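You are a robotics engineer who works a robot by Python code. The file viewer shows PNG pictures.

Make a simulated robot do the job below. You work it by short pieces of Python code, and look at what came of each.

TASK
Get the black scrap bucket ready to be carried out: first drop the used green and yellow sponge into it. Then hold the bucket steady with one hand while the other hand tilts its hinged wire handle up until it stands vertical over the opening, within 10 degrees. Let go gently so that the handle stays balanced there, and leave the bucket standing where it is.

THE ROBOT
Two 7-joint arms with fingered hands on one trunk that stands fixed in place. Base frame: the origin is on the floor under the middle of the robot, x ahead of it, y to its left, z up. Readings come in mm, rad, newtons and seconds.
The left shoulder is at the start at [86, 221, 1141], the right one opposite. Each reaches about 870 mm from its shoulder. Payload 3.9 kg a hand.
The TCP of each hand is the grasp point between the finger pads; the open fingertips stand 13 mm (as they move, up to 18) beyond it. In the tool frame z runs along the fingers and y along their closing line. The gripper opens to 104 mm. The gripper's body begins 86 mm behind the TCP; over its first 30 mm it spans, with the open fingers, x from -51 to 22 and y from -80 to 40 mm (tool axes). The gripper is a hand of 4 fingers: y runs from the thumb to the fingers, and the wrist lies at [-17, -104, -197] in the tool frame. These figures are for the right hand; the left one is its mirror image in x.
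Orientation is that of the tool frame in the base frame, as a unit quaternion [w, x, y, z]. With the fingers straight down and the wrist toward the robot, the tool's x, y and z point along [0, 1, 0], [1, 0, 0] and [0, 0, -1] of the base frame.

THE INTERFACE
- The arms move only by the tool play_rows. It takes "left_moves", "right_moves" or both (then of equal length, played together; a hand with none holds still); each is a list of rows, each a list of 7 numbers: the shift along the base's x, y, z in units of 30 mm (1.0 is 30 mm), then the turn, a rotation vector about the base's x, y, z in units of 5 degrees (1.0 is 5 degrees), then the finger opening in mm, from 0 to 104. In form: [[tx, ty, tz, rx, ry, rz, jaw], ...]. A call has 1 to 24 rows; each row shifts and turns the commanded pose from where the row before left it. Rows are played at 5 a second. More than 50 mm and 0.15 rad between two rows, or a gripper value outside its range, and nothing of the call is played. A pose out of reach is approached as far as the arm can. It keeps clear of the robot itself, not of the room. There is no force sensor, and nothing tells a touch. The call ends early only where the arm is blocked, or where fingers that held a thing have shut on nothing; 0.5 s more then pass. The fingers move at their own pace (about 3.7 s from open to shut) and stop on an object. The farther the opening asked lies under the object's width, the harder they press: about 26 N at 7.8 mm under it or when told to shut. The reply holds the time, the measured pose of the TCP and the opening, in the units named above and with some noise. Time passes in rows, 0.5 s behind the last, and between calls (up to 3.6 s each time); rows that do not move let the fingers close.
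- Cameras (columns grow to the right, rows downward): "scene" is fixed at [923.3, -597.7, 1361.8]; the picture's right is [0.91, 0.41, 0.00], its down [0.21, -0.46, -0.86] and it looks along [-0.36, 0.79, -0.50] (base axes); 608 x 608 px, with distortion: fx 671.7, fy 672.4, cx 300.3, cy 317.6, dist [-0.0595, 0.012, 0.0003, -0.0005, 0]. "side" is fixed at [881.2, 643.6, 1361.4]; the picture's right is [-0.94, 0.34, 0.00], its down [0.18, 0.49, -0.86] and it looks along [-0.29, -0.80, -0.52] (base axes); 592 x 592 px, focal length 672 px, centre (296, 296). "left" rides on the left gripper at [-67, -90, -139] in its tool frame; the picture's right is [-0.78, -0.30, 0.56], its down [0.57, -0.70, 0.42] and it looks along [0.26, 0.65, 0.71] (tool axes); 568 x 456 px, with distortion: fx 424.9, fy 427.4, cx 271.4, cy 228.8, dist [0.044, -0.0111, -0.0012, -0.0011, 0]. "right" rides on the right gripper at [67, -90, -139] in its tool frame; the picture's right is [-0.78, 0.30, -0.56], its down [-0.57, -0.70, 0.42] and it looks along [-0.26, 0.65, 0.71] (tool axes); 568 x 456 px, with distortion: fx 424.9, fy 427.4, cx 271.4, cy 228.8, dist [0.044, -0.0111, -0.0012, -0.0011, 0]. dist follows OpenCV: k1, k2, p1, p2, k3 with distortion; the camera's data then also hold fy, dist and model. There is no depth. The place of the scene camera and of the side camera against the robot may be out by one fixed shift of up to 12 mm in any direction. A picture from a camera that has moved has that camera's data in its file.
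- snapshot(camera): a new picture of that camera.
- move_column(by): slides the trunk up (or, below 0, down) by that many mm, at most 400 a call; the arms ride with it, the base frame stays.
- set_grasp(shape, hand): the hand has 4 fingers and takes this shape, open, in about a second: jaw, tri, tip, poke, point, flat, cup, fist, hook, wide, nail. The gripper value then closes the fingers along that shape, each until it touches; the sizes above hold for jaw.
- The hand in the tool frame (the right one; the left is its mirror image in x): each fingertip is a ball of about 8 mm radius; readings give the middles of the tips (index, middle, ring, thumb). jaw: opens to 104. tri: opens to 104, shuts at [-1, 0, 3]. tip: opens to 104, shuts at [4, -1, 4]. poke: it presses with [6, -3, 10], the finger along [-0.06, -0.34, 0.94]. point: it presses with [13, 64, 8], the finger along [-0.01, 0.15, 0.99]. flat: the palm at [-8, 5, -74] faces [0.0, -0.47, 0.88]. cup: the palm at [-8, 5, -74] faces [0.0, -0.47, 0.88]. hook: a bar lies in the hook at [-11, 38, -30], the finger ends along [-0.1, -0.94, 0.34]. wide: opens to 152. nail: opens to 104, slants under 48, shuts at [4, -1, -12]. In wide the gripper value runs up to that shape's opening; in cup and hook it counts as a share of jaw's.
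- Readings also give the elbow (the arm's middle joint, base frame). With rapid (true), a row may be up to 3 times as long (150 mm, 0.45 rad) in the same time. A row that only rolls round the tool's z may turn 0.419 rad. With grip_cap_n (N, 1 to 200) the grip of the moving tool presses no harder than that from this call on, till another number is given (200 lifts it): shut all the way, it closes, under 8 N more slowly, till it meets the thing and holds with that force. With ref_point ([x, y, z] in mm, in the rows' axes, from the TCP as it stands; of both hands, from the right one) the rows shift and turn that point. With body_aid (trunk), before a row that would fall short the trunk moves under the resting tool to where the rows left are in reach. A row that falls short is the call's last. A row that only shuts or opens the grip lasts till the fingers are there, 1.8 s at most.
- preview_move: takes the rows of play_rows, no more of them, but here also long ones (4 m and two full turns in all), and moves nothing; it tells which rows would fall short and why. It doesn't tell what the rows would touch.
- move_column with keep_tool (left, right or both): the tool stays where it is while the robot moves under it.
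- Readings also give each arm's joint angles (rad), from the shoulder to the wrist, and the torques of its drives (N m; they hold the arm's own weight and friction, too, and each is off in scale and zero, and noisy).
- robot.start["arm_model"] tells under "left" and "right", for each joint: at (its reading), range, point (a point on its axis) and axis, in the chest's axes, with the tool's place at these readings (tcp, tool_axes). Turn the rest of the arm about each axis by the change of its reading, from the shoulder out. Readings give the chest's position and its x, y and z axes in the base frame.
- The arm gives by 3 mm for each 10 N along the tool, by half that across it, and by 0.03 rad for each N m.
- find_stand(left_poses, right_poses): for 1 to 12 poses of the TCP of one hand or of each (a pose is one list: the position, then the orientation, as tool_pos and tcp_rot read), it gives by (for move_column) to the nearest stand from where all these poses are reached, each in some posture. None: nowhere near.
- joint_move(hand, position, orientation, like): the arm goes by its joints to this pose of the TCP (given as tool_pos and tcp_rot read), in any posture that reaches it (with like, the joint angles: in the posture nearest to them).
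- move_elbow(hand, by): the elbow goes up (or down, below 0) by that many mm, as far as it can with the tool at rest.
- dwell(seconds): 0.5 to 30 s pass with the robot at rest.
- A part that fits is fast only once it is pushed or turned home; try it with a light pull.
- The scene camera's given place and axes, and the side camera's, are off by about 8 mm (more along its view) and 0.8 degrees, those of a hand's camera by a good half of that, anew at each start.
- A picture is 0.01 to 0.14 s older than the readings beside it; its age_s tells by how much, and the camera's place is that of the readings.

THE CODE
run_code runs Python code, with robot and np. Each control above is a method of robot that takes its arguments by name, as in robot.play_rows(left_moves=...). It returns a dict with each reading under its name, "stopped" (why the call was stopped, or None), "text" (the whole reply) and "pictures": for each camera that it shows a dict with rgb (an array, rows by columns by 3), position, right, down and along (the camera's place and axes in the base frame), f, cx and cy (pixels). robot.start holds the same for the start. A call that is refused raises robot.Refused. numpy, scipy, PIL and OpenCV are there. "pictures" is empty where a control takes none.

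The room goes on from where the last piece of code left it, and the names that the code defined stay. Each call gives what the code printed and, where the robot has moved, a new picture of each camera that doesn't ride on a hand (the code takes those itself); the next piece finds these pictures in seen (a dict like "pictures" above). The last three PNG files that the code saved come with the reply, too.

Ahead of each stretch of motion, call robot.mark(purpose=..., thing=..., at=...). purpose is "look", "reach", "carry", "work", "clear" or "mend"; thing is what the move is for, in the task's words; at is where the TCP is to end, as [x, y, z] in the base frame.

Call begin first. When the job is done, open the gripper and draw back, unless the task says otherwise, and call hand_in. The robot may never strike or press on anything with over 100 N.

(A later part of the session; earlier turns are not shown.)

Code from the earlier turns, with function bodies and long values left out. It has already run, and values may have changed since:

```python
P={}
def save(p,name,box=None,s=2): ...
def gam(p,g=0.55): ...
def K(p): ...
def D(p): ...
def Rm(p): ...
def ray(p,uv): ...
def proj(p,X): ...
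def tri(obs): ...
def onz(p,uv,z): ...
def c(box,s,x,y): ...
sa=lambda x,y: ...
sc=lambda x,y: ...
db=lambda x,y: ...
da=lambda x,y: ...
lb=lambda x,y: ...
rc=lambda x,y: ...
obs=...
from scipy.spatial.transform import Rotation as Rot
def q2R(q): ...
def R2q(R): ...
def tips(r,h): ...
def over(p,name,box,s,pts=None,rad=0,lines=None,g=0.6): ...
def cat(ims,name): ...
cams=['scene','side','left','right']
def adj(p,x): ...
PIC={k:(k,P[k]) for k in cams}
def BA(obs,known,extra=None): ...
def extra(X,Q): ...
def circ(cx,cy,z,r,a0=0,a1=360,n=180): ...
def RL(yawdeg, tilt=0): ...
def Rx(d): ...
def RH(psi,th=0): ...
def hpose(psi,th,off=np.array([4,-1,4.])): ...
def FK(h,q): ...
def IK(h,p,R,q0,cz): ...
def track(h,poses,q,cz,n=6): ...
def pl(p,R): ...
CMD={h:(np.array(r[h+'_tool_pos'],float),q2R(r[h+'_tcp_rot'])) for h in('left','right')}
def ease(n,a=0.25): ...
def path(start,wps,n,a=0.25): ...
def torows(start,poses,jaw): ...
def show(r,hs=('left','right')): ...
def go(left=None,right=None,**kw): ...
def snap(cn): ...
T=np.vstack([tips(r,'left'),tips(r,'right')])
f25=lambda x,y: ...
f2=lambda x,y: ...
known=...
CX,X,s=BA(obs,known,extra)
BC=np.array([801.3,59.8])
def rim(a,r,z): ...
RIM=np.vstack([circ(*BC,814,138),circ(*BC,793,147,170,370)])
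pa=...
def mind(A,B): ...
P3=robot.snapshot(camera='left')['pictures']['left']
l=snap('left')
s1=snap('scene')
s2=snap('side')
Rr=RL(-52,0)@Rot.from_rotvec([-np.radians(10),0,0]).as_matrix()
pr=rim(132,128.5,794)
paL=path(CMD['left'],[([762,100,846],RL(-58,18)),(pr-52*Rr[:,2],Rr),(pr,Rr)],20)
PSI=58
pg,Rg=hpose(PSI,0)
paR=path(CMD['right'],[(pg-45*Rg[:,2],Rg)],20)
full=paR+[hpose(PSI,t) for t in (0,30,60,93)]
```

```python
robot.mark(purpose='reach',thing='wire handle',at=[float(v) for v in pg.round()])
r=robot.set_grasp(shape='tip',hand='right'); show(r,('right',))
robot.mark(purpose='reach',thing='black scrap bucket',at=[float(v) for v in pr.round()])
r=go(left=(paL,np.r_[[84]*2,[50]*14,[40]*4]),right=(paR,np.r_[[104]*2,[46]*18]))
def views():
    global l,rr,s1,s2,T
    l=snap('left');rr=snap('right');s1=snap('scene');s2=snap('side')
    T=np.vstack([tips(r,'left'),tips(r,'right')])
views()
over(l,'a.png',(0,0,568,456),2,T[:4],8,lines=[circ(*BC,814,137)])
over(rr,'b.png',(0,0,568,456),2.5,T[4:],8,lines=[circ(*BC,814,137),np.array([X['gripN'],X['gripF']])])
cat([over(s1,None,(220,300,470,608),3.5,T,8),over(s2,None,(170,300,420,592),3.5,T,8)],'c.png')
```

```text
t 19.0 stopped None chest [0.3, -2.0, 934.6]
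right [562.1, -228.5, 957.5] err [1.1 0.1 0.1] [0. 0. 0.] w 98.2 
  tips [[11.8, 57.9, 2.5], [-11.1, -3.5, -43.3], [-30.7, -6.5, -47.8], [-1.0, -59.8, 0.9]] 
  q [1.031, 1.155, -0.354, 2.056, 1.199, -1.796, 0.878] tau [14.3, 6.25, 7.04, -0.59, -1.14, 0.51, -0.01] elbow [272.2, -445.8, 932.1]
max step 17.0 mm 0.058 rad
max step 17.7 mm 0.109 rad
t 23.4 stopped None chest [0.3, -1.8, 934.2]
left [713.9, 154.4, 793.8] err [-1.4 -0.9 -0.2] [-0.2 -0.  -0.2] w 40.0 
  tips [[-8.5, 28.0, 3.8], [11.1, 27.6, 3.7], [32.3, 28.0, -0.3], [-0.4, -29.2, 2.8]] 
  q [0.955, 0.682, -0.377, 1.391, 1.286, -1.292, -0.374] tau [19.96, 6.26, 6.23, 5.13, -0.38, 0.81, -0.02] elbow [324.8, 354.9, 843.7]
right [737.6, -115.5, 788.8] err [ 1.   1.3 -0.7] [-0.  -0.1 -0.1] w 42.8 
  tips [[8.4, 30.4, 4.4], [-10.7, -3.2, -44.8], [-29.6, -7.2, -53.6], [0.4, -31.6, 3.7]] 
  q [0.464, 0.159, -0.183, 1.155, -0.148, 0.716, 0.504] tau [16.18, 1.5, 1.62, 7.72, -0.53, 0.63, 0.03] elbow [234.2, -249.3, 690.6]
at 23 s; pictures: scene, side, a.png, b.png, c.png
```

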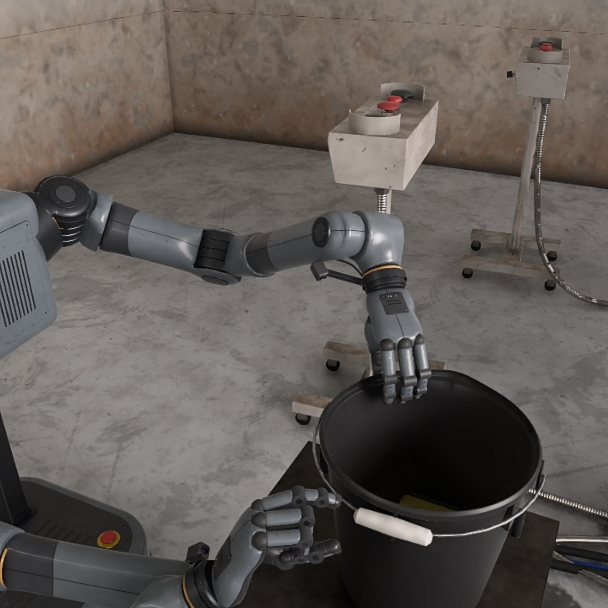

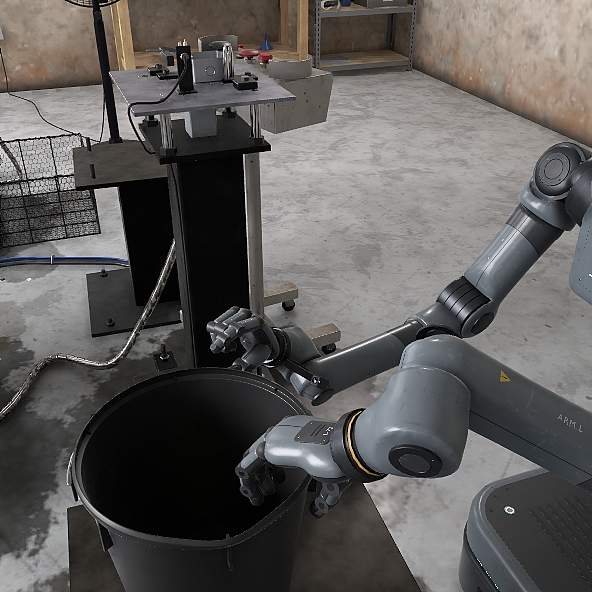

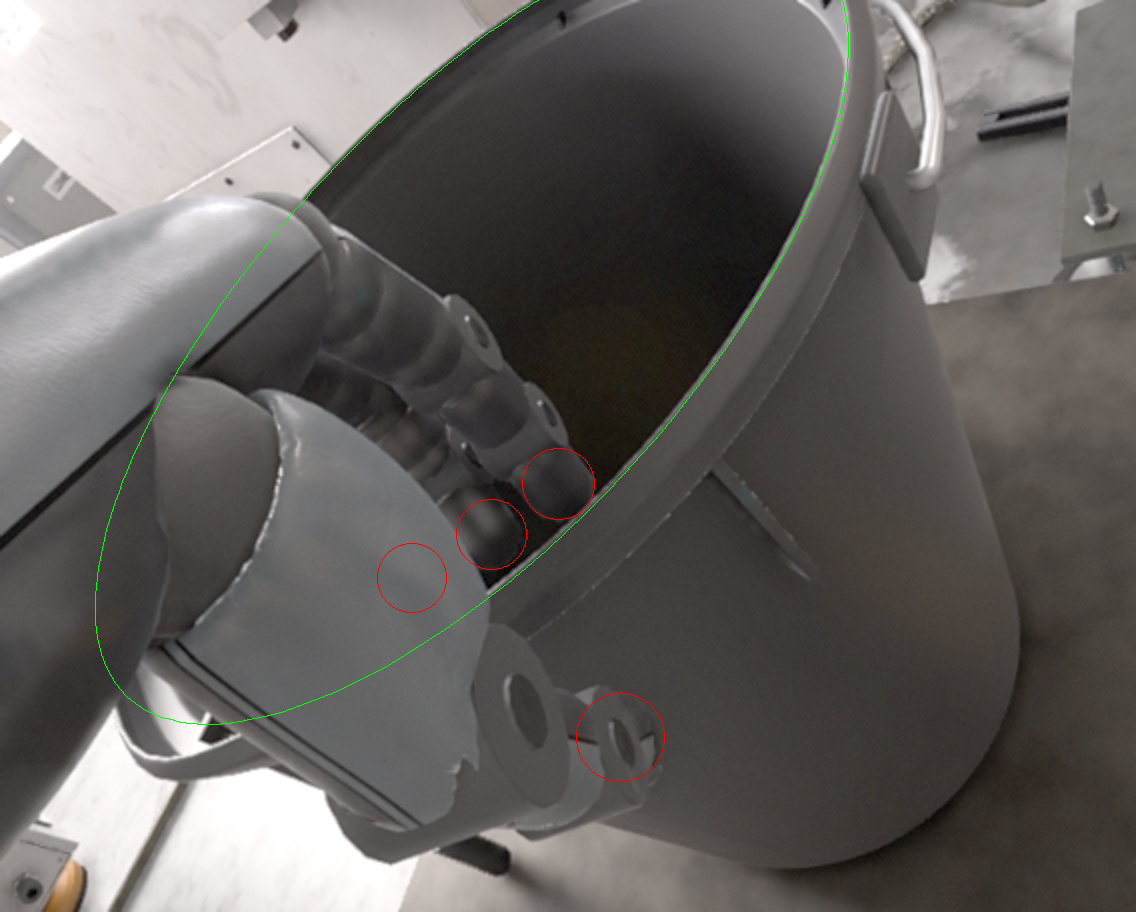

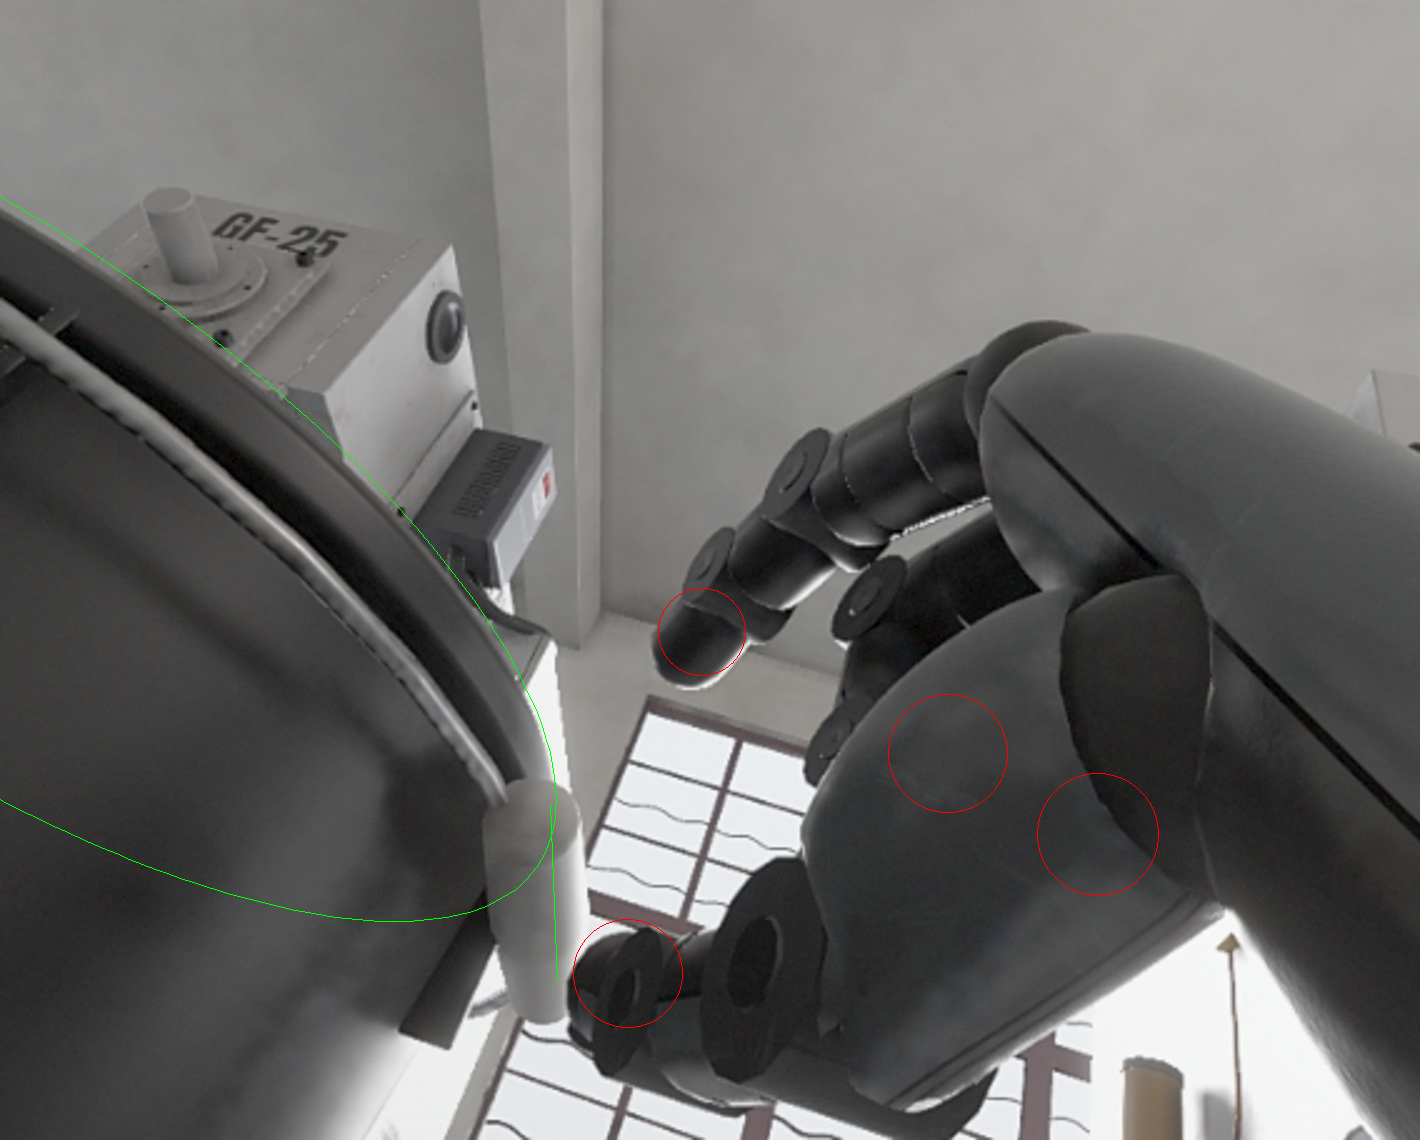

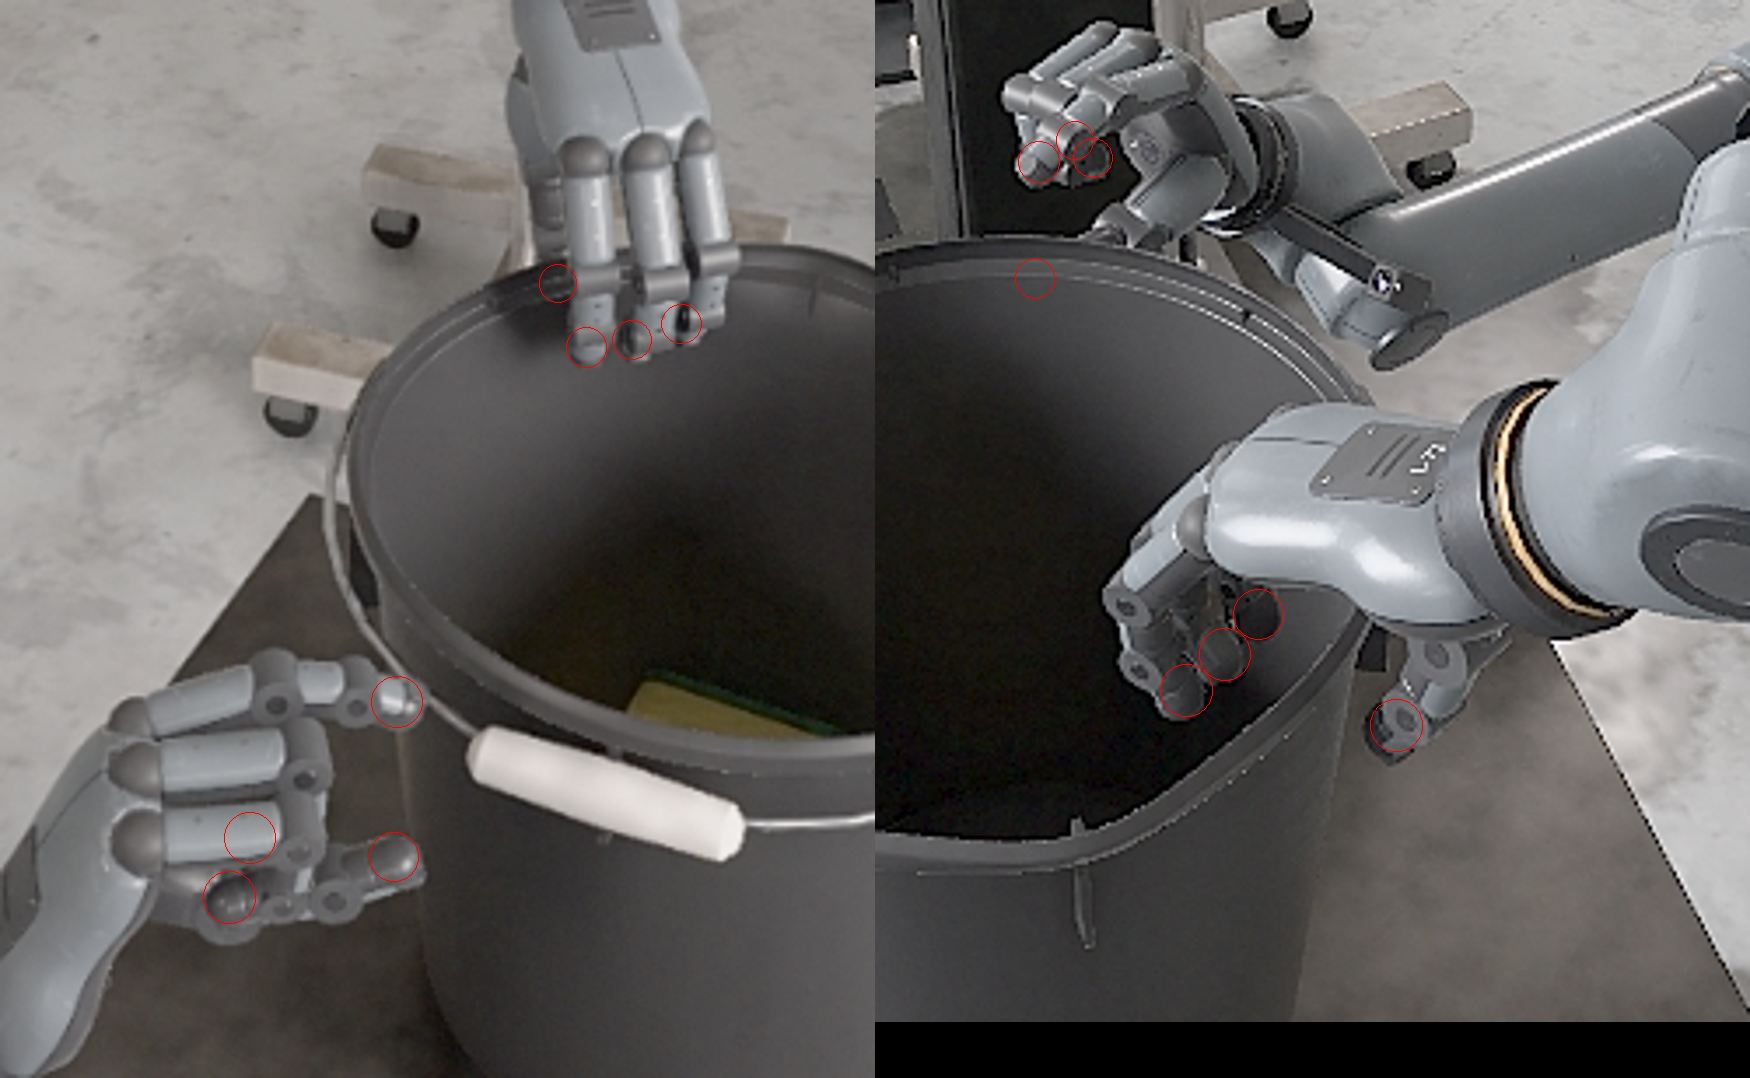

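```python
P4={k:robot.snapshot(camera=k)['pictures'][k] for k in cams}; T4=T.copy(); r4=r
def onx(p,uv,x):
    o,d=ray(p,uv); return o+d*(x-o[0])/d[0]
print('near pivot',onx(l,f2(928,177),655.5).round(1),onx(l,f2(913,181),660).round(1))
robot.mark(purpose='reach',thing='black scrap bucket',at=[float(v) for v in pr.round()])
r=go(left=([CMD['left']]*2,0),grip_cap_n=12)
views()
over(l,'a.png',(0,0,568,456),2,T[:4],8,lines=[circ(*BC,814,137)])
over(rr,'b.png',(0,0,568,456),2.5,T[4:],8,lines=[circ(*BC,814,137),np.array([X['gripN'],X['gripF']])])
cat([over(s1,None,(290,330,570,608),3,lines=[circ(*BC,814,137)]),over(s2,None,(50,330,350,592),3,lines=[circ(*BC,814,137)])],'c.png')
```

```text
near pivot [655.5  55.3 790.8] [660.   51.3 787.7]
max step 0.0 mm 0.0 rad
t 26.0 stopped None chest [0.2, -1.9, 934.2]
left [713.9, 154.2, 793.9] err [-1.4 -1.1 -0.1] [-0.2 -0.  -0.2] w 0.0 
  tips [[-7.3, 4.8, 4.2], [10.8, 6.3, 2.2], [30.0, 6.1, 0.0], [0.4, -9.9, 3.3]] 
  q [0.955, 0.682, -0.377, 1.389, 1.288, -1.292, -0.374] tau [20.93, 6.43, 6.63, 4.87, -0.49, 0.72, -0.02] elbow [324.8, 354.9, 843.7]
right [737.5, -115.6, 788.9] err [ 0.9  1.2 -0.6] [ 0.   0.  -0.1] w 42.8 
  tips [[8.4, 30.4, 4.4], [-10.7, -3.2, -44.8], [-29.6, -7.2, -53.6], [0.4, -31.6, 3.7]] 
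  q [0.463, 0.159, -0.183, 1.157, -0.148, 0.712, 0.506] tau [15.99, 1.79, 1.51, 7.3, -0.55, 0.76, 0.03] elbow [234.2, -249.3, 690.6]
at 26 s; pictures: scene, side, a.png, b.png, c.png
```

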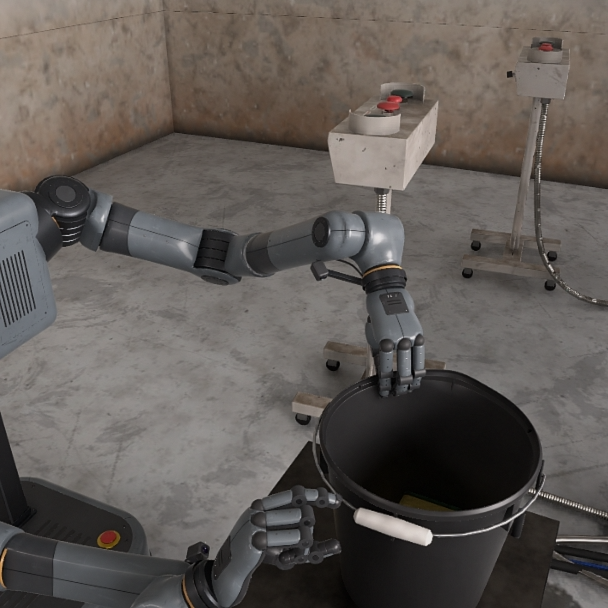

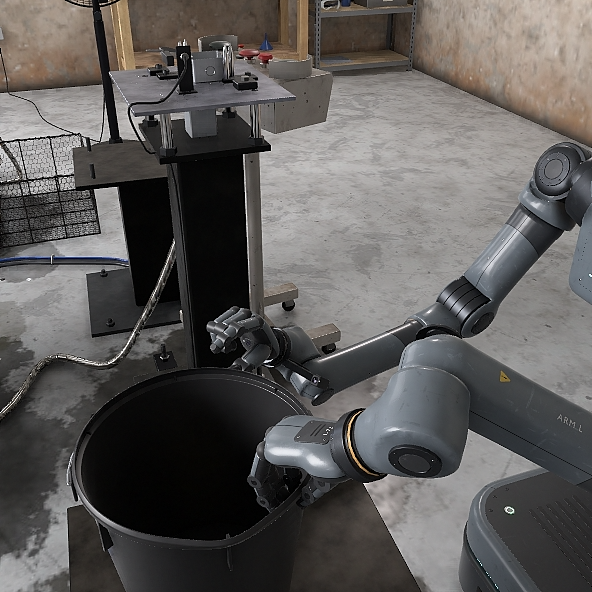

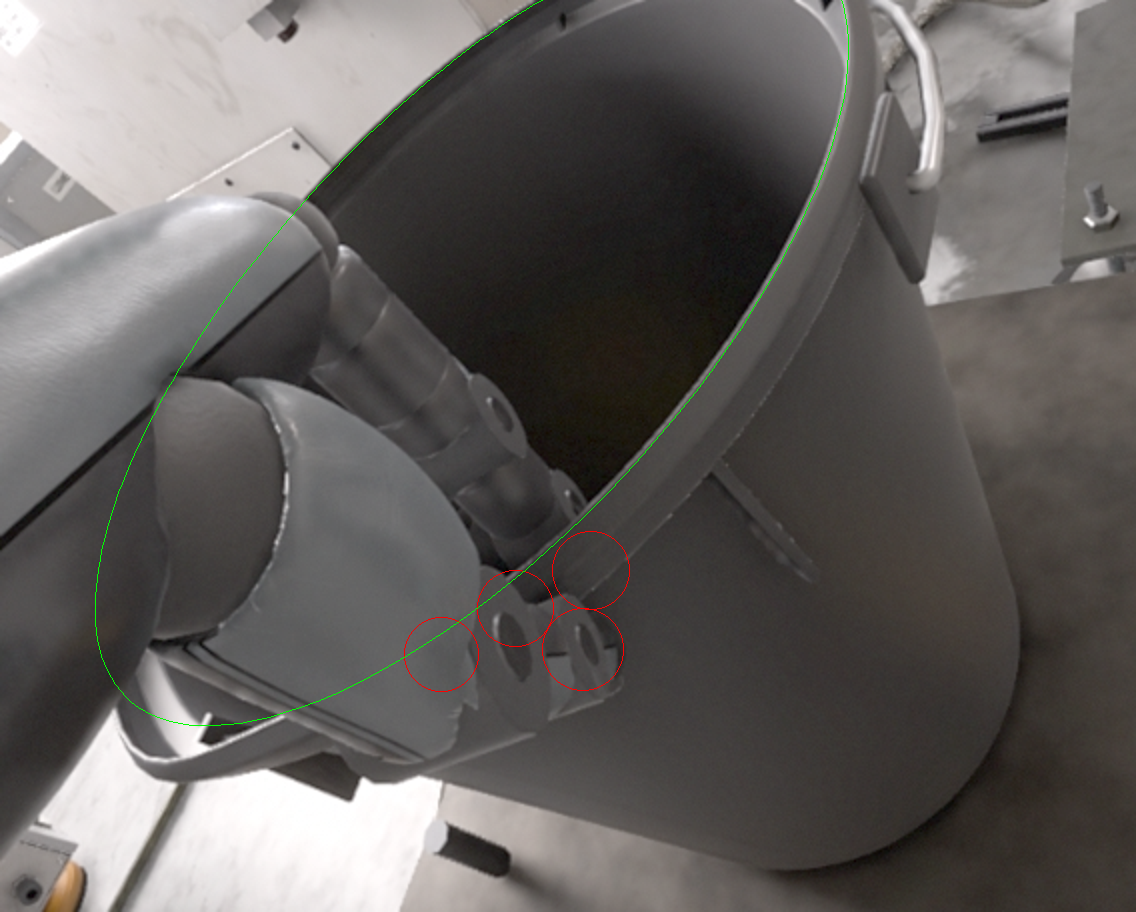

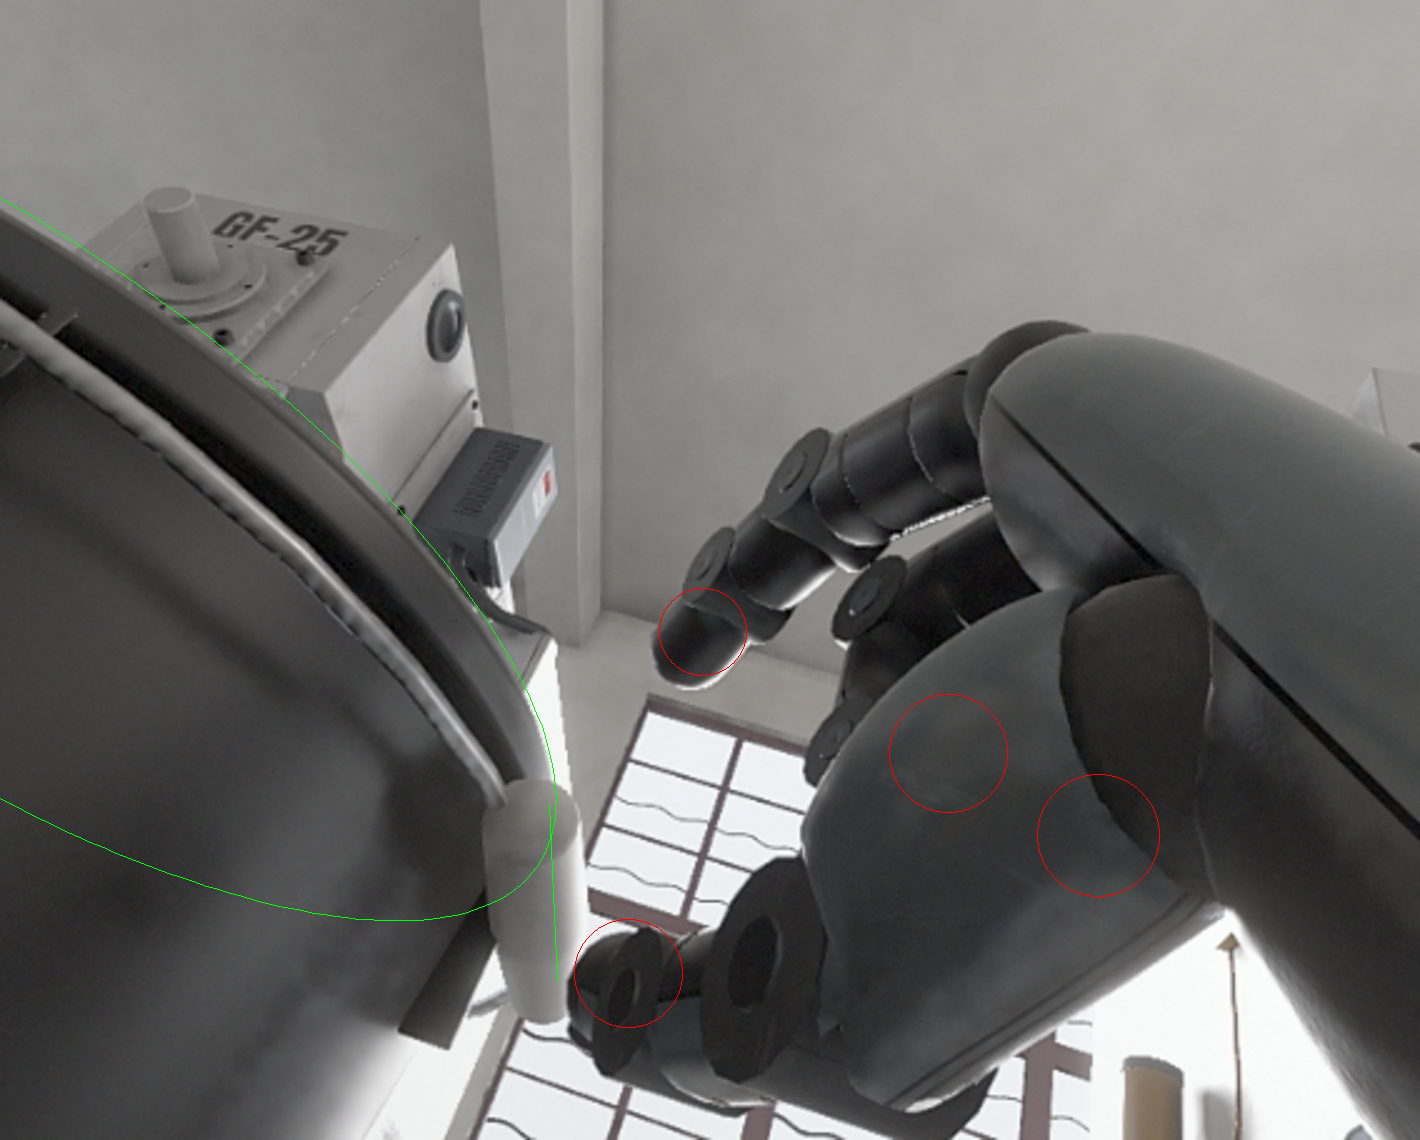

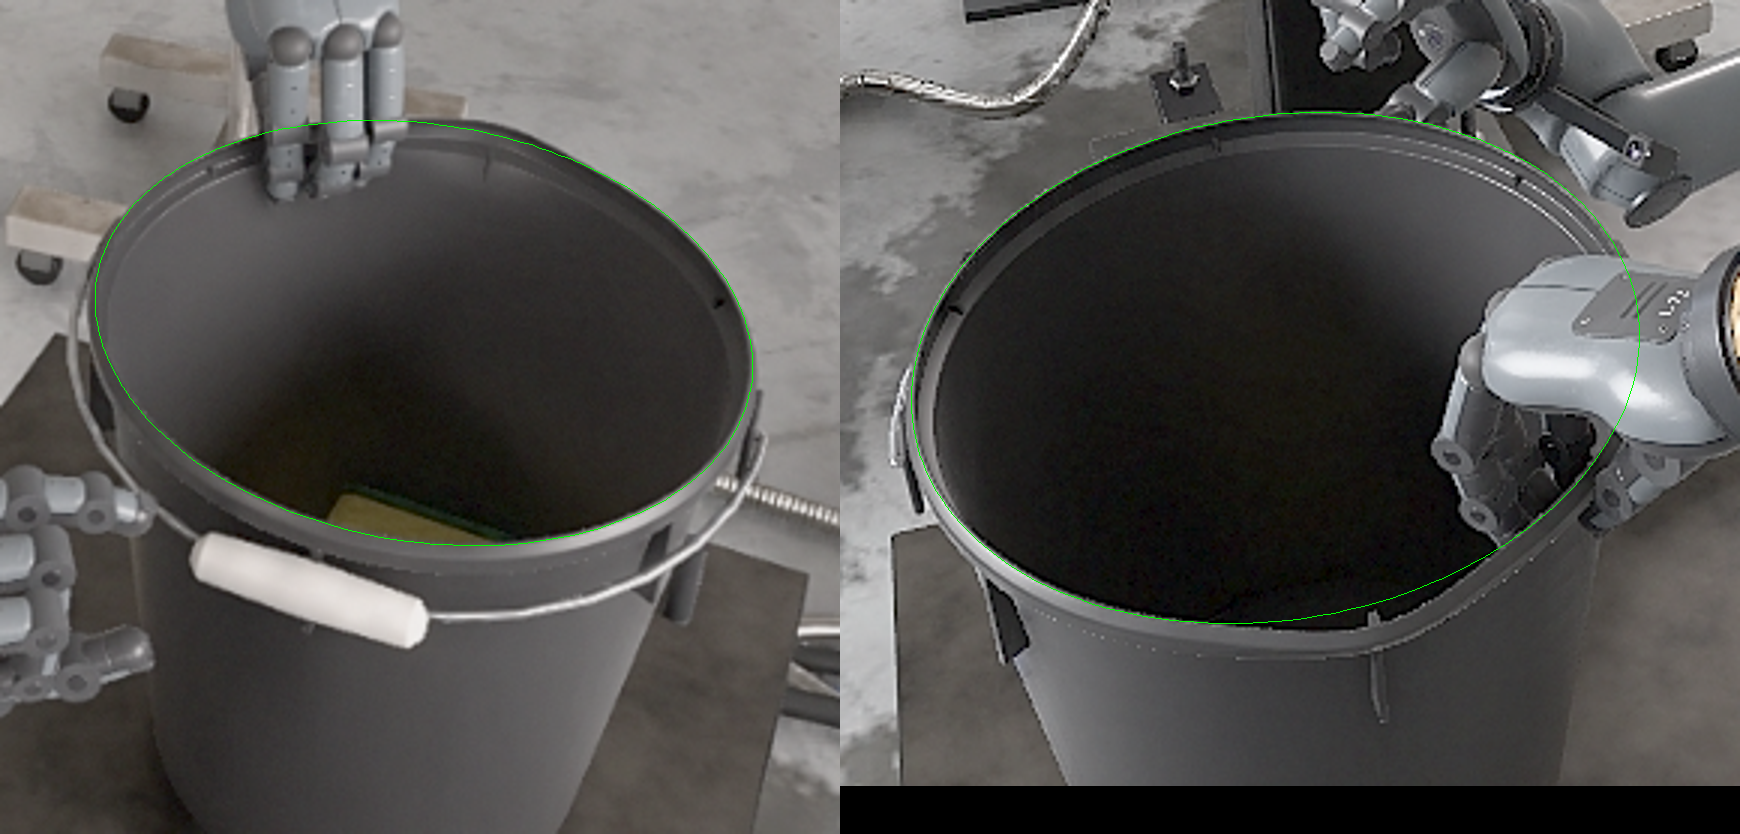

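```python
P5={k:robot.snapshot(camera=k)['pictures'][k] for k in cams}; T5=T.copy(); r5=r
def avg(cn,n=6):
    ps_=[robot.snapshot(camera=cn)['pictures'][cn] for _ in range(n)]
    p=dict(ps_[0])
    for k in('position','right','down','along'): p[k]=np.mean([q[k] for q in ps_],axis=0)
    p['rgb']=np.mean([q['rgb'] for q in ps_],axis=0).astype(np.uint8); return p
P5={k:avg(k) for k in cams}
A5={k:adj(P5[k],CX[k]) for k in cams}
cat([over(A5['right'],None,(150,220,320,440),5),over(A5['left'],None,(410,0,500,160),7)],'a.png')
over(A5['scene'],'b.png',(300,480,450,570),10)
cat([over(A5['scene'],None,(520,450,560,510),16),over(A5['side'],None,(58,445,98,505),16)],'c.png')
```

```text
at 26 s; pictures: a.png, b.png, c.png
```

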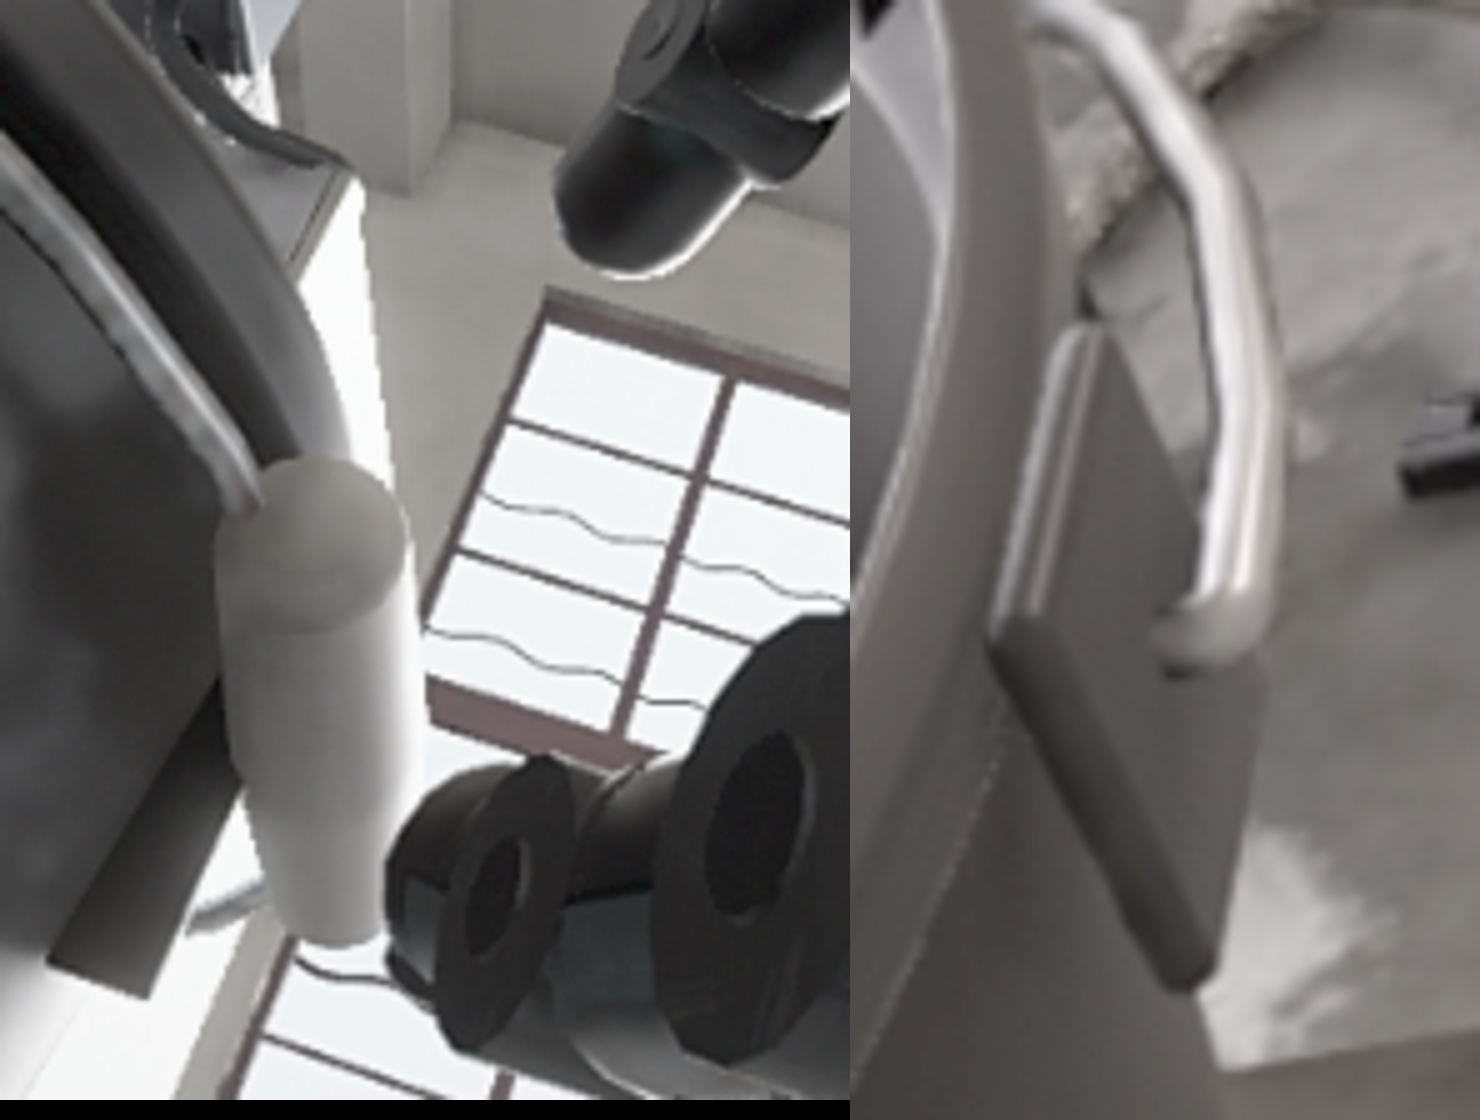

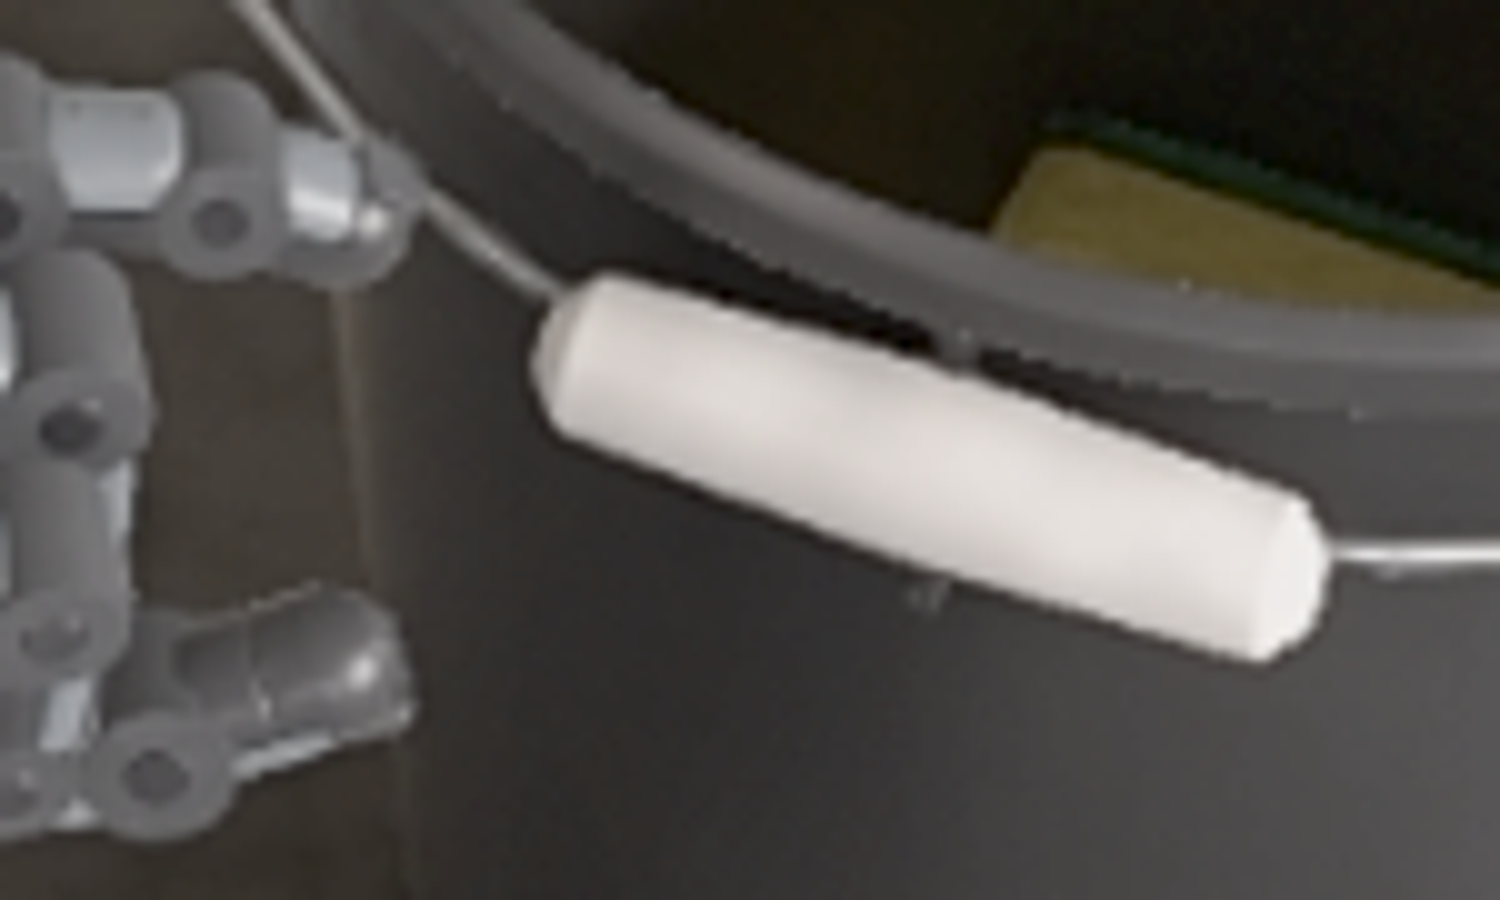

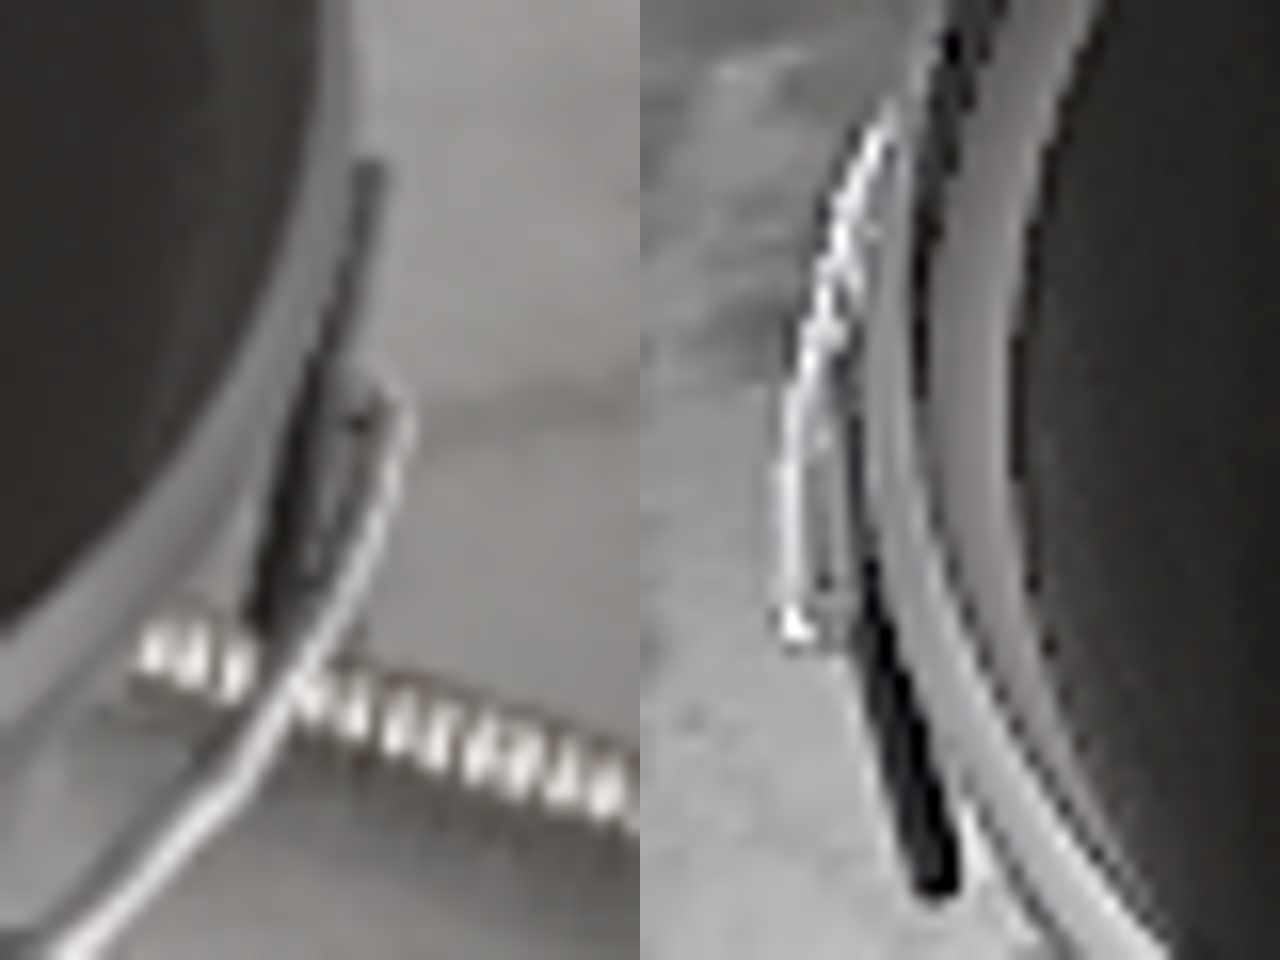

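```python
PIC.update({'l5':('left',P5['left']),'r5':('right',P5['right']),'l3':('left',P3)})
ra=lambda x,y:c((150,220),5,x,y); sb=lambda x,y:c((300,480),10,x,y)
obs['gripN']=[('scene',sb(588,352)),('r5',ra(314,548)),('r1',f25(290,264)),('right',rc(205,622))]
obs['gripF']=[('scene',sb(1277,577)),('r5',ra(333,885)),('r1',f25(394,161)),('right',rc(312,505))]
obs['pivF']=[('scene',c((520,450),16,397,405)),('side',c((58,445),16,157,628))]
obs['rib-30']+=[('l5',f2(563,18)),('l3',f2(596,134))]
known+=[('r5',T5[4],ra(642,188)),('scene',T5[4],sb(337,213)),('scene',T5[7],sb(330,660))]
pn=c((410,0),7,383,622)
def extra2(X,Q):
    r=extra(X,Q)
    C=(X['spoutrib']+X['rib-90'])/2
    G=(X['gripN']+X['gripF'])/2
    r+=[(G[0]-C[0])/0.7]
    near=np.array([2*C[0]-X['pivF'][0],2*C[1]-X['pivF'][1],X['pivF'][2]])
    r+=list((proj(Q['l5'],near)[0]-pn)/2)
    return r
CX,X,s=BA(obs,known,extra2)
print(s.cost)
for k in CX: print(k,CX[k].round(2))
for k in ('gripN','gripF','pivF','spoutrib','rib30','rib-30','rib-90'): print(k,X[k].round(1))
Q={k:adj(P[k],CX[k]) for k in cams};A5={k:adj(P5[k],CX[k]) for k in cams}
for x in (653,654,655,656): print(onx(A5['left'],pn,x).round(1))
print('diam end',np.linalg.norm(np.subtract(sb(610,272),sb(567,433)))/671.7*np.dot(X['gripN']-A5['scene']['position'],A5['scene']['along']),'mid',np.linalg.norm(np.subtract(sb(950,365),sb(895,560)))/671.7*np.dot(X['gripN']-A5['scene']['position'],A5['scene']['along']))
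cat([over(A5['right'],None,(150,220,320,440),4,list(T5[4:])+[X['gripN'],X['gripF']],8),over(A5['scene'],None,(300,480,450,570),7,list(T5[4:])+[X['gripN'],X['gripF']],8)],'a.png')
```

```text
1022.2459907372605
scene [ -0.64   4.94 -13.67  -0.06   0.14  -0.14]
side [-7.74  5.42  5.2  -0.03  0.02 -0.04]
left [-5.97  5.41  6.31  0.2  -0.67 -0.4 ]
right [ 0.85 -0.89  3.91 -0.22  0.6   0.22]
gripN [760.8 -87.  786.5]
gripF [841.  -85.9 786.3]
pivF [946.8  58.9 794.5]
spoutrib [800.4 193.9 804.2]
rib30 [917.3 125.1 803.7]
rib-30 [805.3 -79.8 802.1]
rib-90 [800.7 -74.8 804. ]
[653.   64.2 797.8]
[654.   61.5 795.5]
[655.   58.7 793.3]
[656.   56.  791.1]
diam end 18.91276532633063 mid 22.99448433062084
at 26 s; pictures: a.png
```

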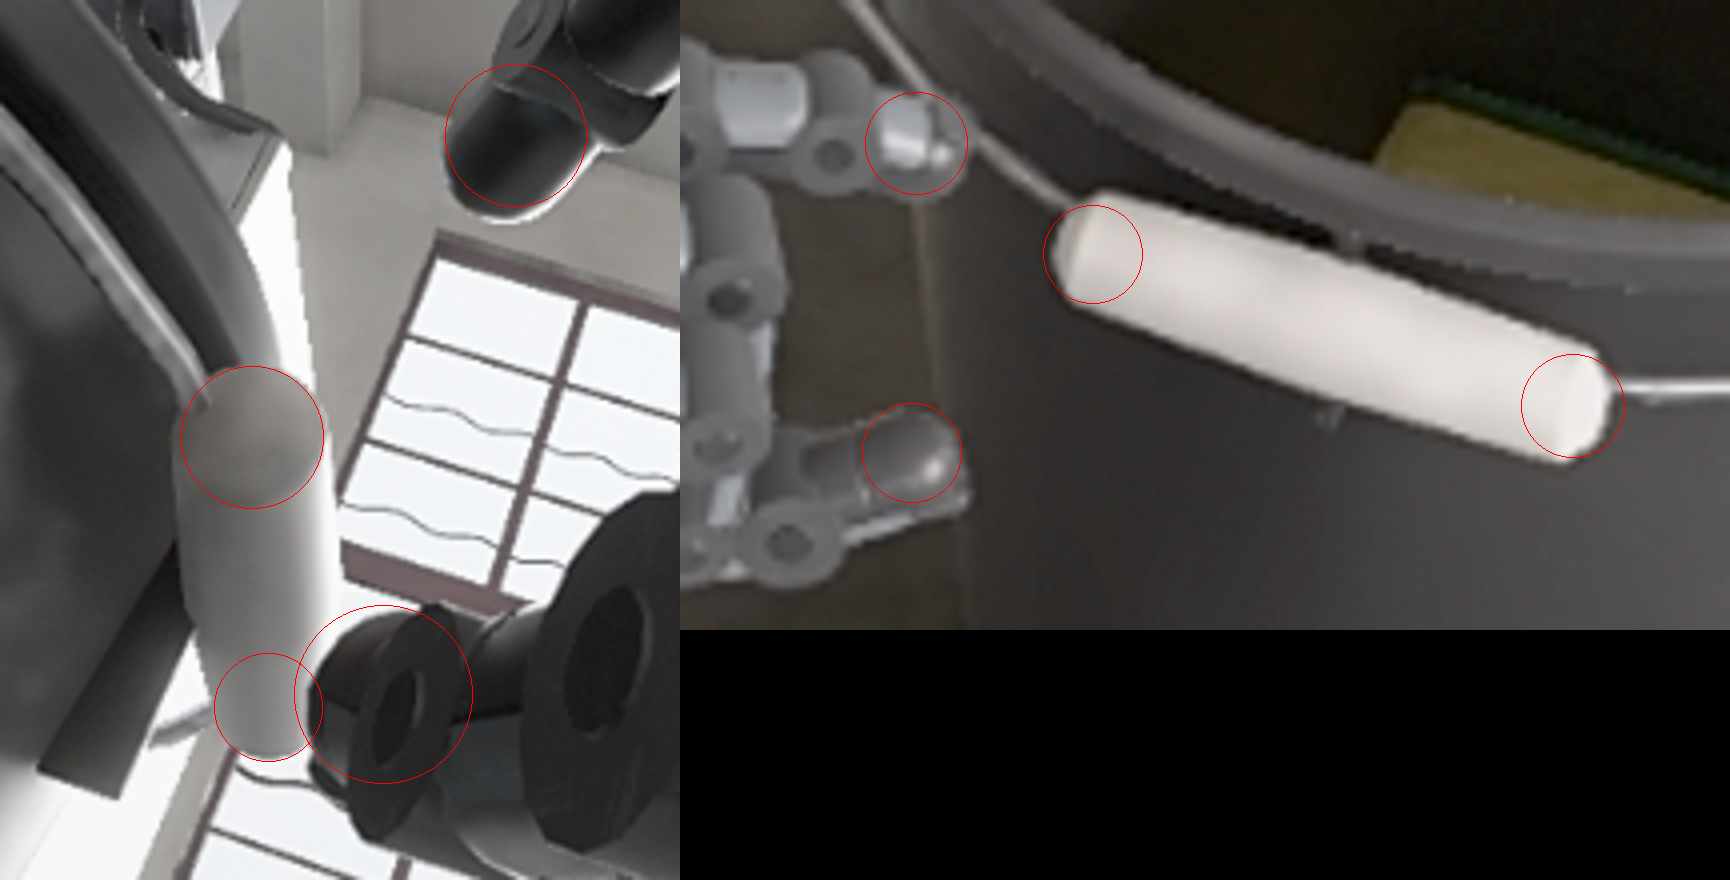

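```python
obs['rib-90']+=obs['rib-30'][-2:]; obs['rib-30']=obs['rib-30'][:-2]
CX,X,s=BA(obs,known,extra2)
print(s.cost)
for k in CX: print(k,CX[k].round(2))
for k in ('gripN','gripF','pivF','spoutrib','rib30','rib-30','rib-90'): print(k,X[k].round(1))
Q={k:adj(P[k],CX[k]) for k in cams};A5={k:adj(P5[k],CX[k]) for k in cams}
for x in (653,654,655,656): print(onx(A5['left'],pn,x).round(1))
C=(X['spoutrib']+X['rib-90'])/2
over(A5['right'],'a.png',(0,60,320,440),3.3,list(T5[4:])+[X['gripN'],X['gripF']],8,lines=[circ(C[0],C[1],810,138.5,200,300),circ(C[0],C[1],803,138.5,200,300)])
```

```text
63.871175393878545
scene [  0.07   4.53 -14.78  -0.06   0.18  -0.02]
side [-7.64  5.95  3.97 -0.06  0.06  0.03]
left [-4.5   4.67  5.82  0.36 -0.35 -0.11]
right [ 0.83 -0.7   3.78 -0.31  0.6   0.08]
gripN [761.5 -86.6 787. ]
gripF [841.7 -85.5 786.7]
pivF [947.5  60.3 794.9]
spoutrib [801.  195.3 804.9]
rib30 [918.1 127.2 804.4]
rib-30 [918.3  -6.6 803.9]
rib-90 [800.5 -75.  804.4]
[653.   63.  797.5]
[654.   60.4 795.4]
[655.   57.7 793.2]
[656.  55. 791.]
at 26 s; pictures: a.png
```

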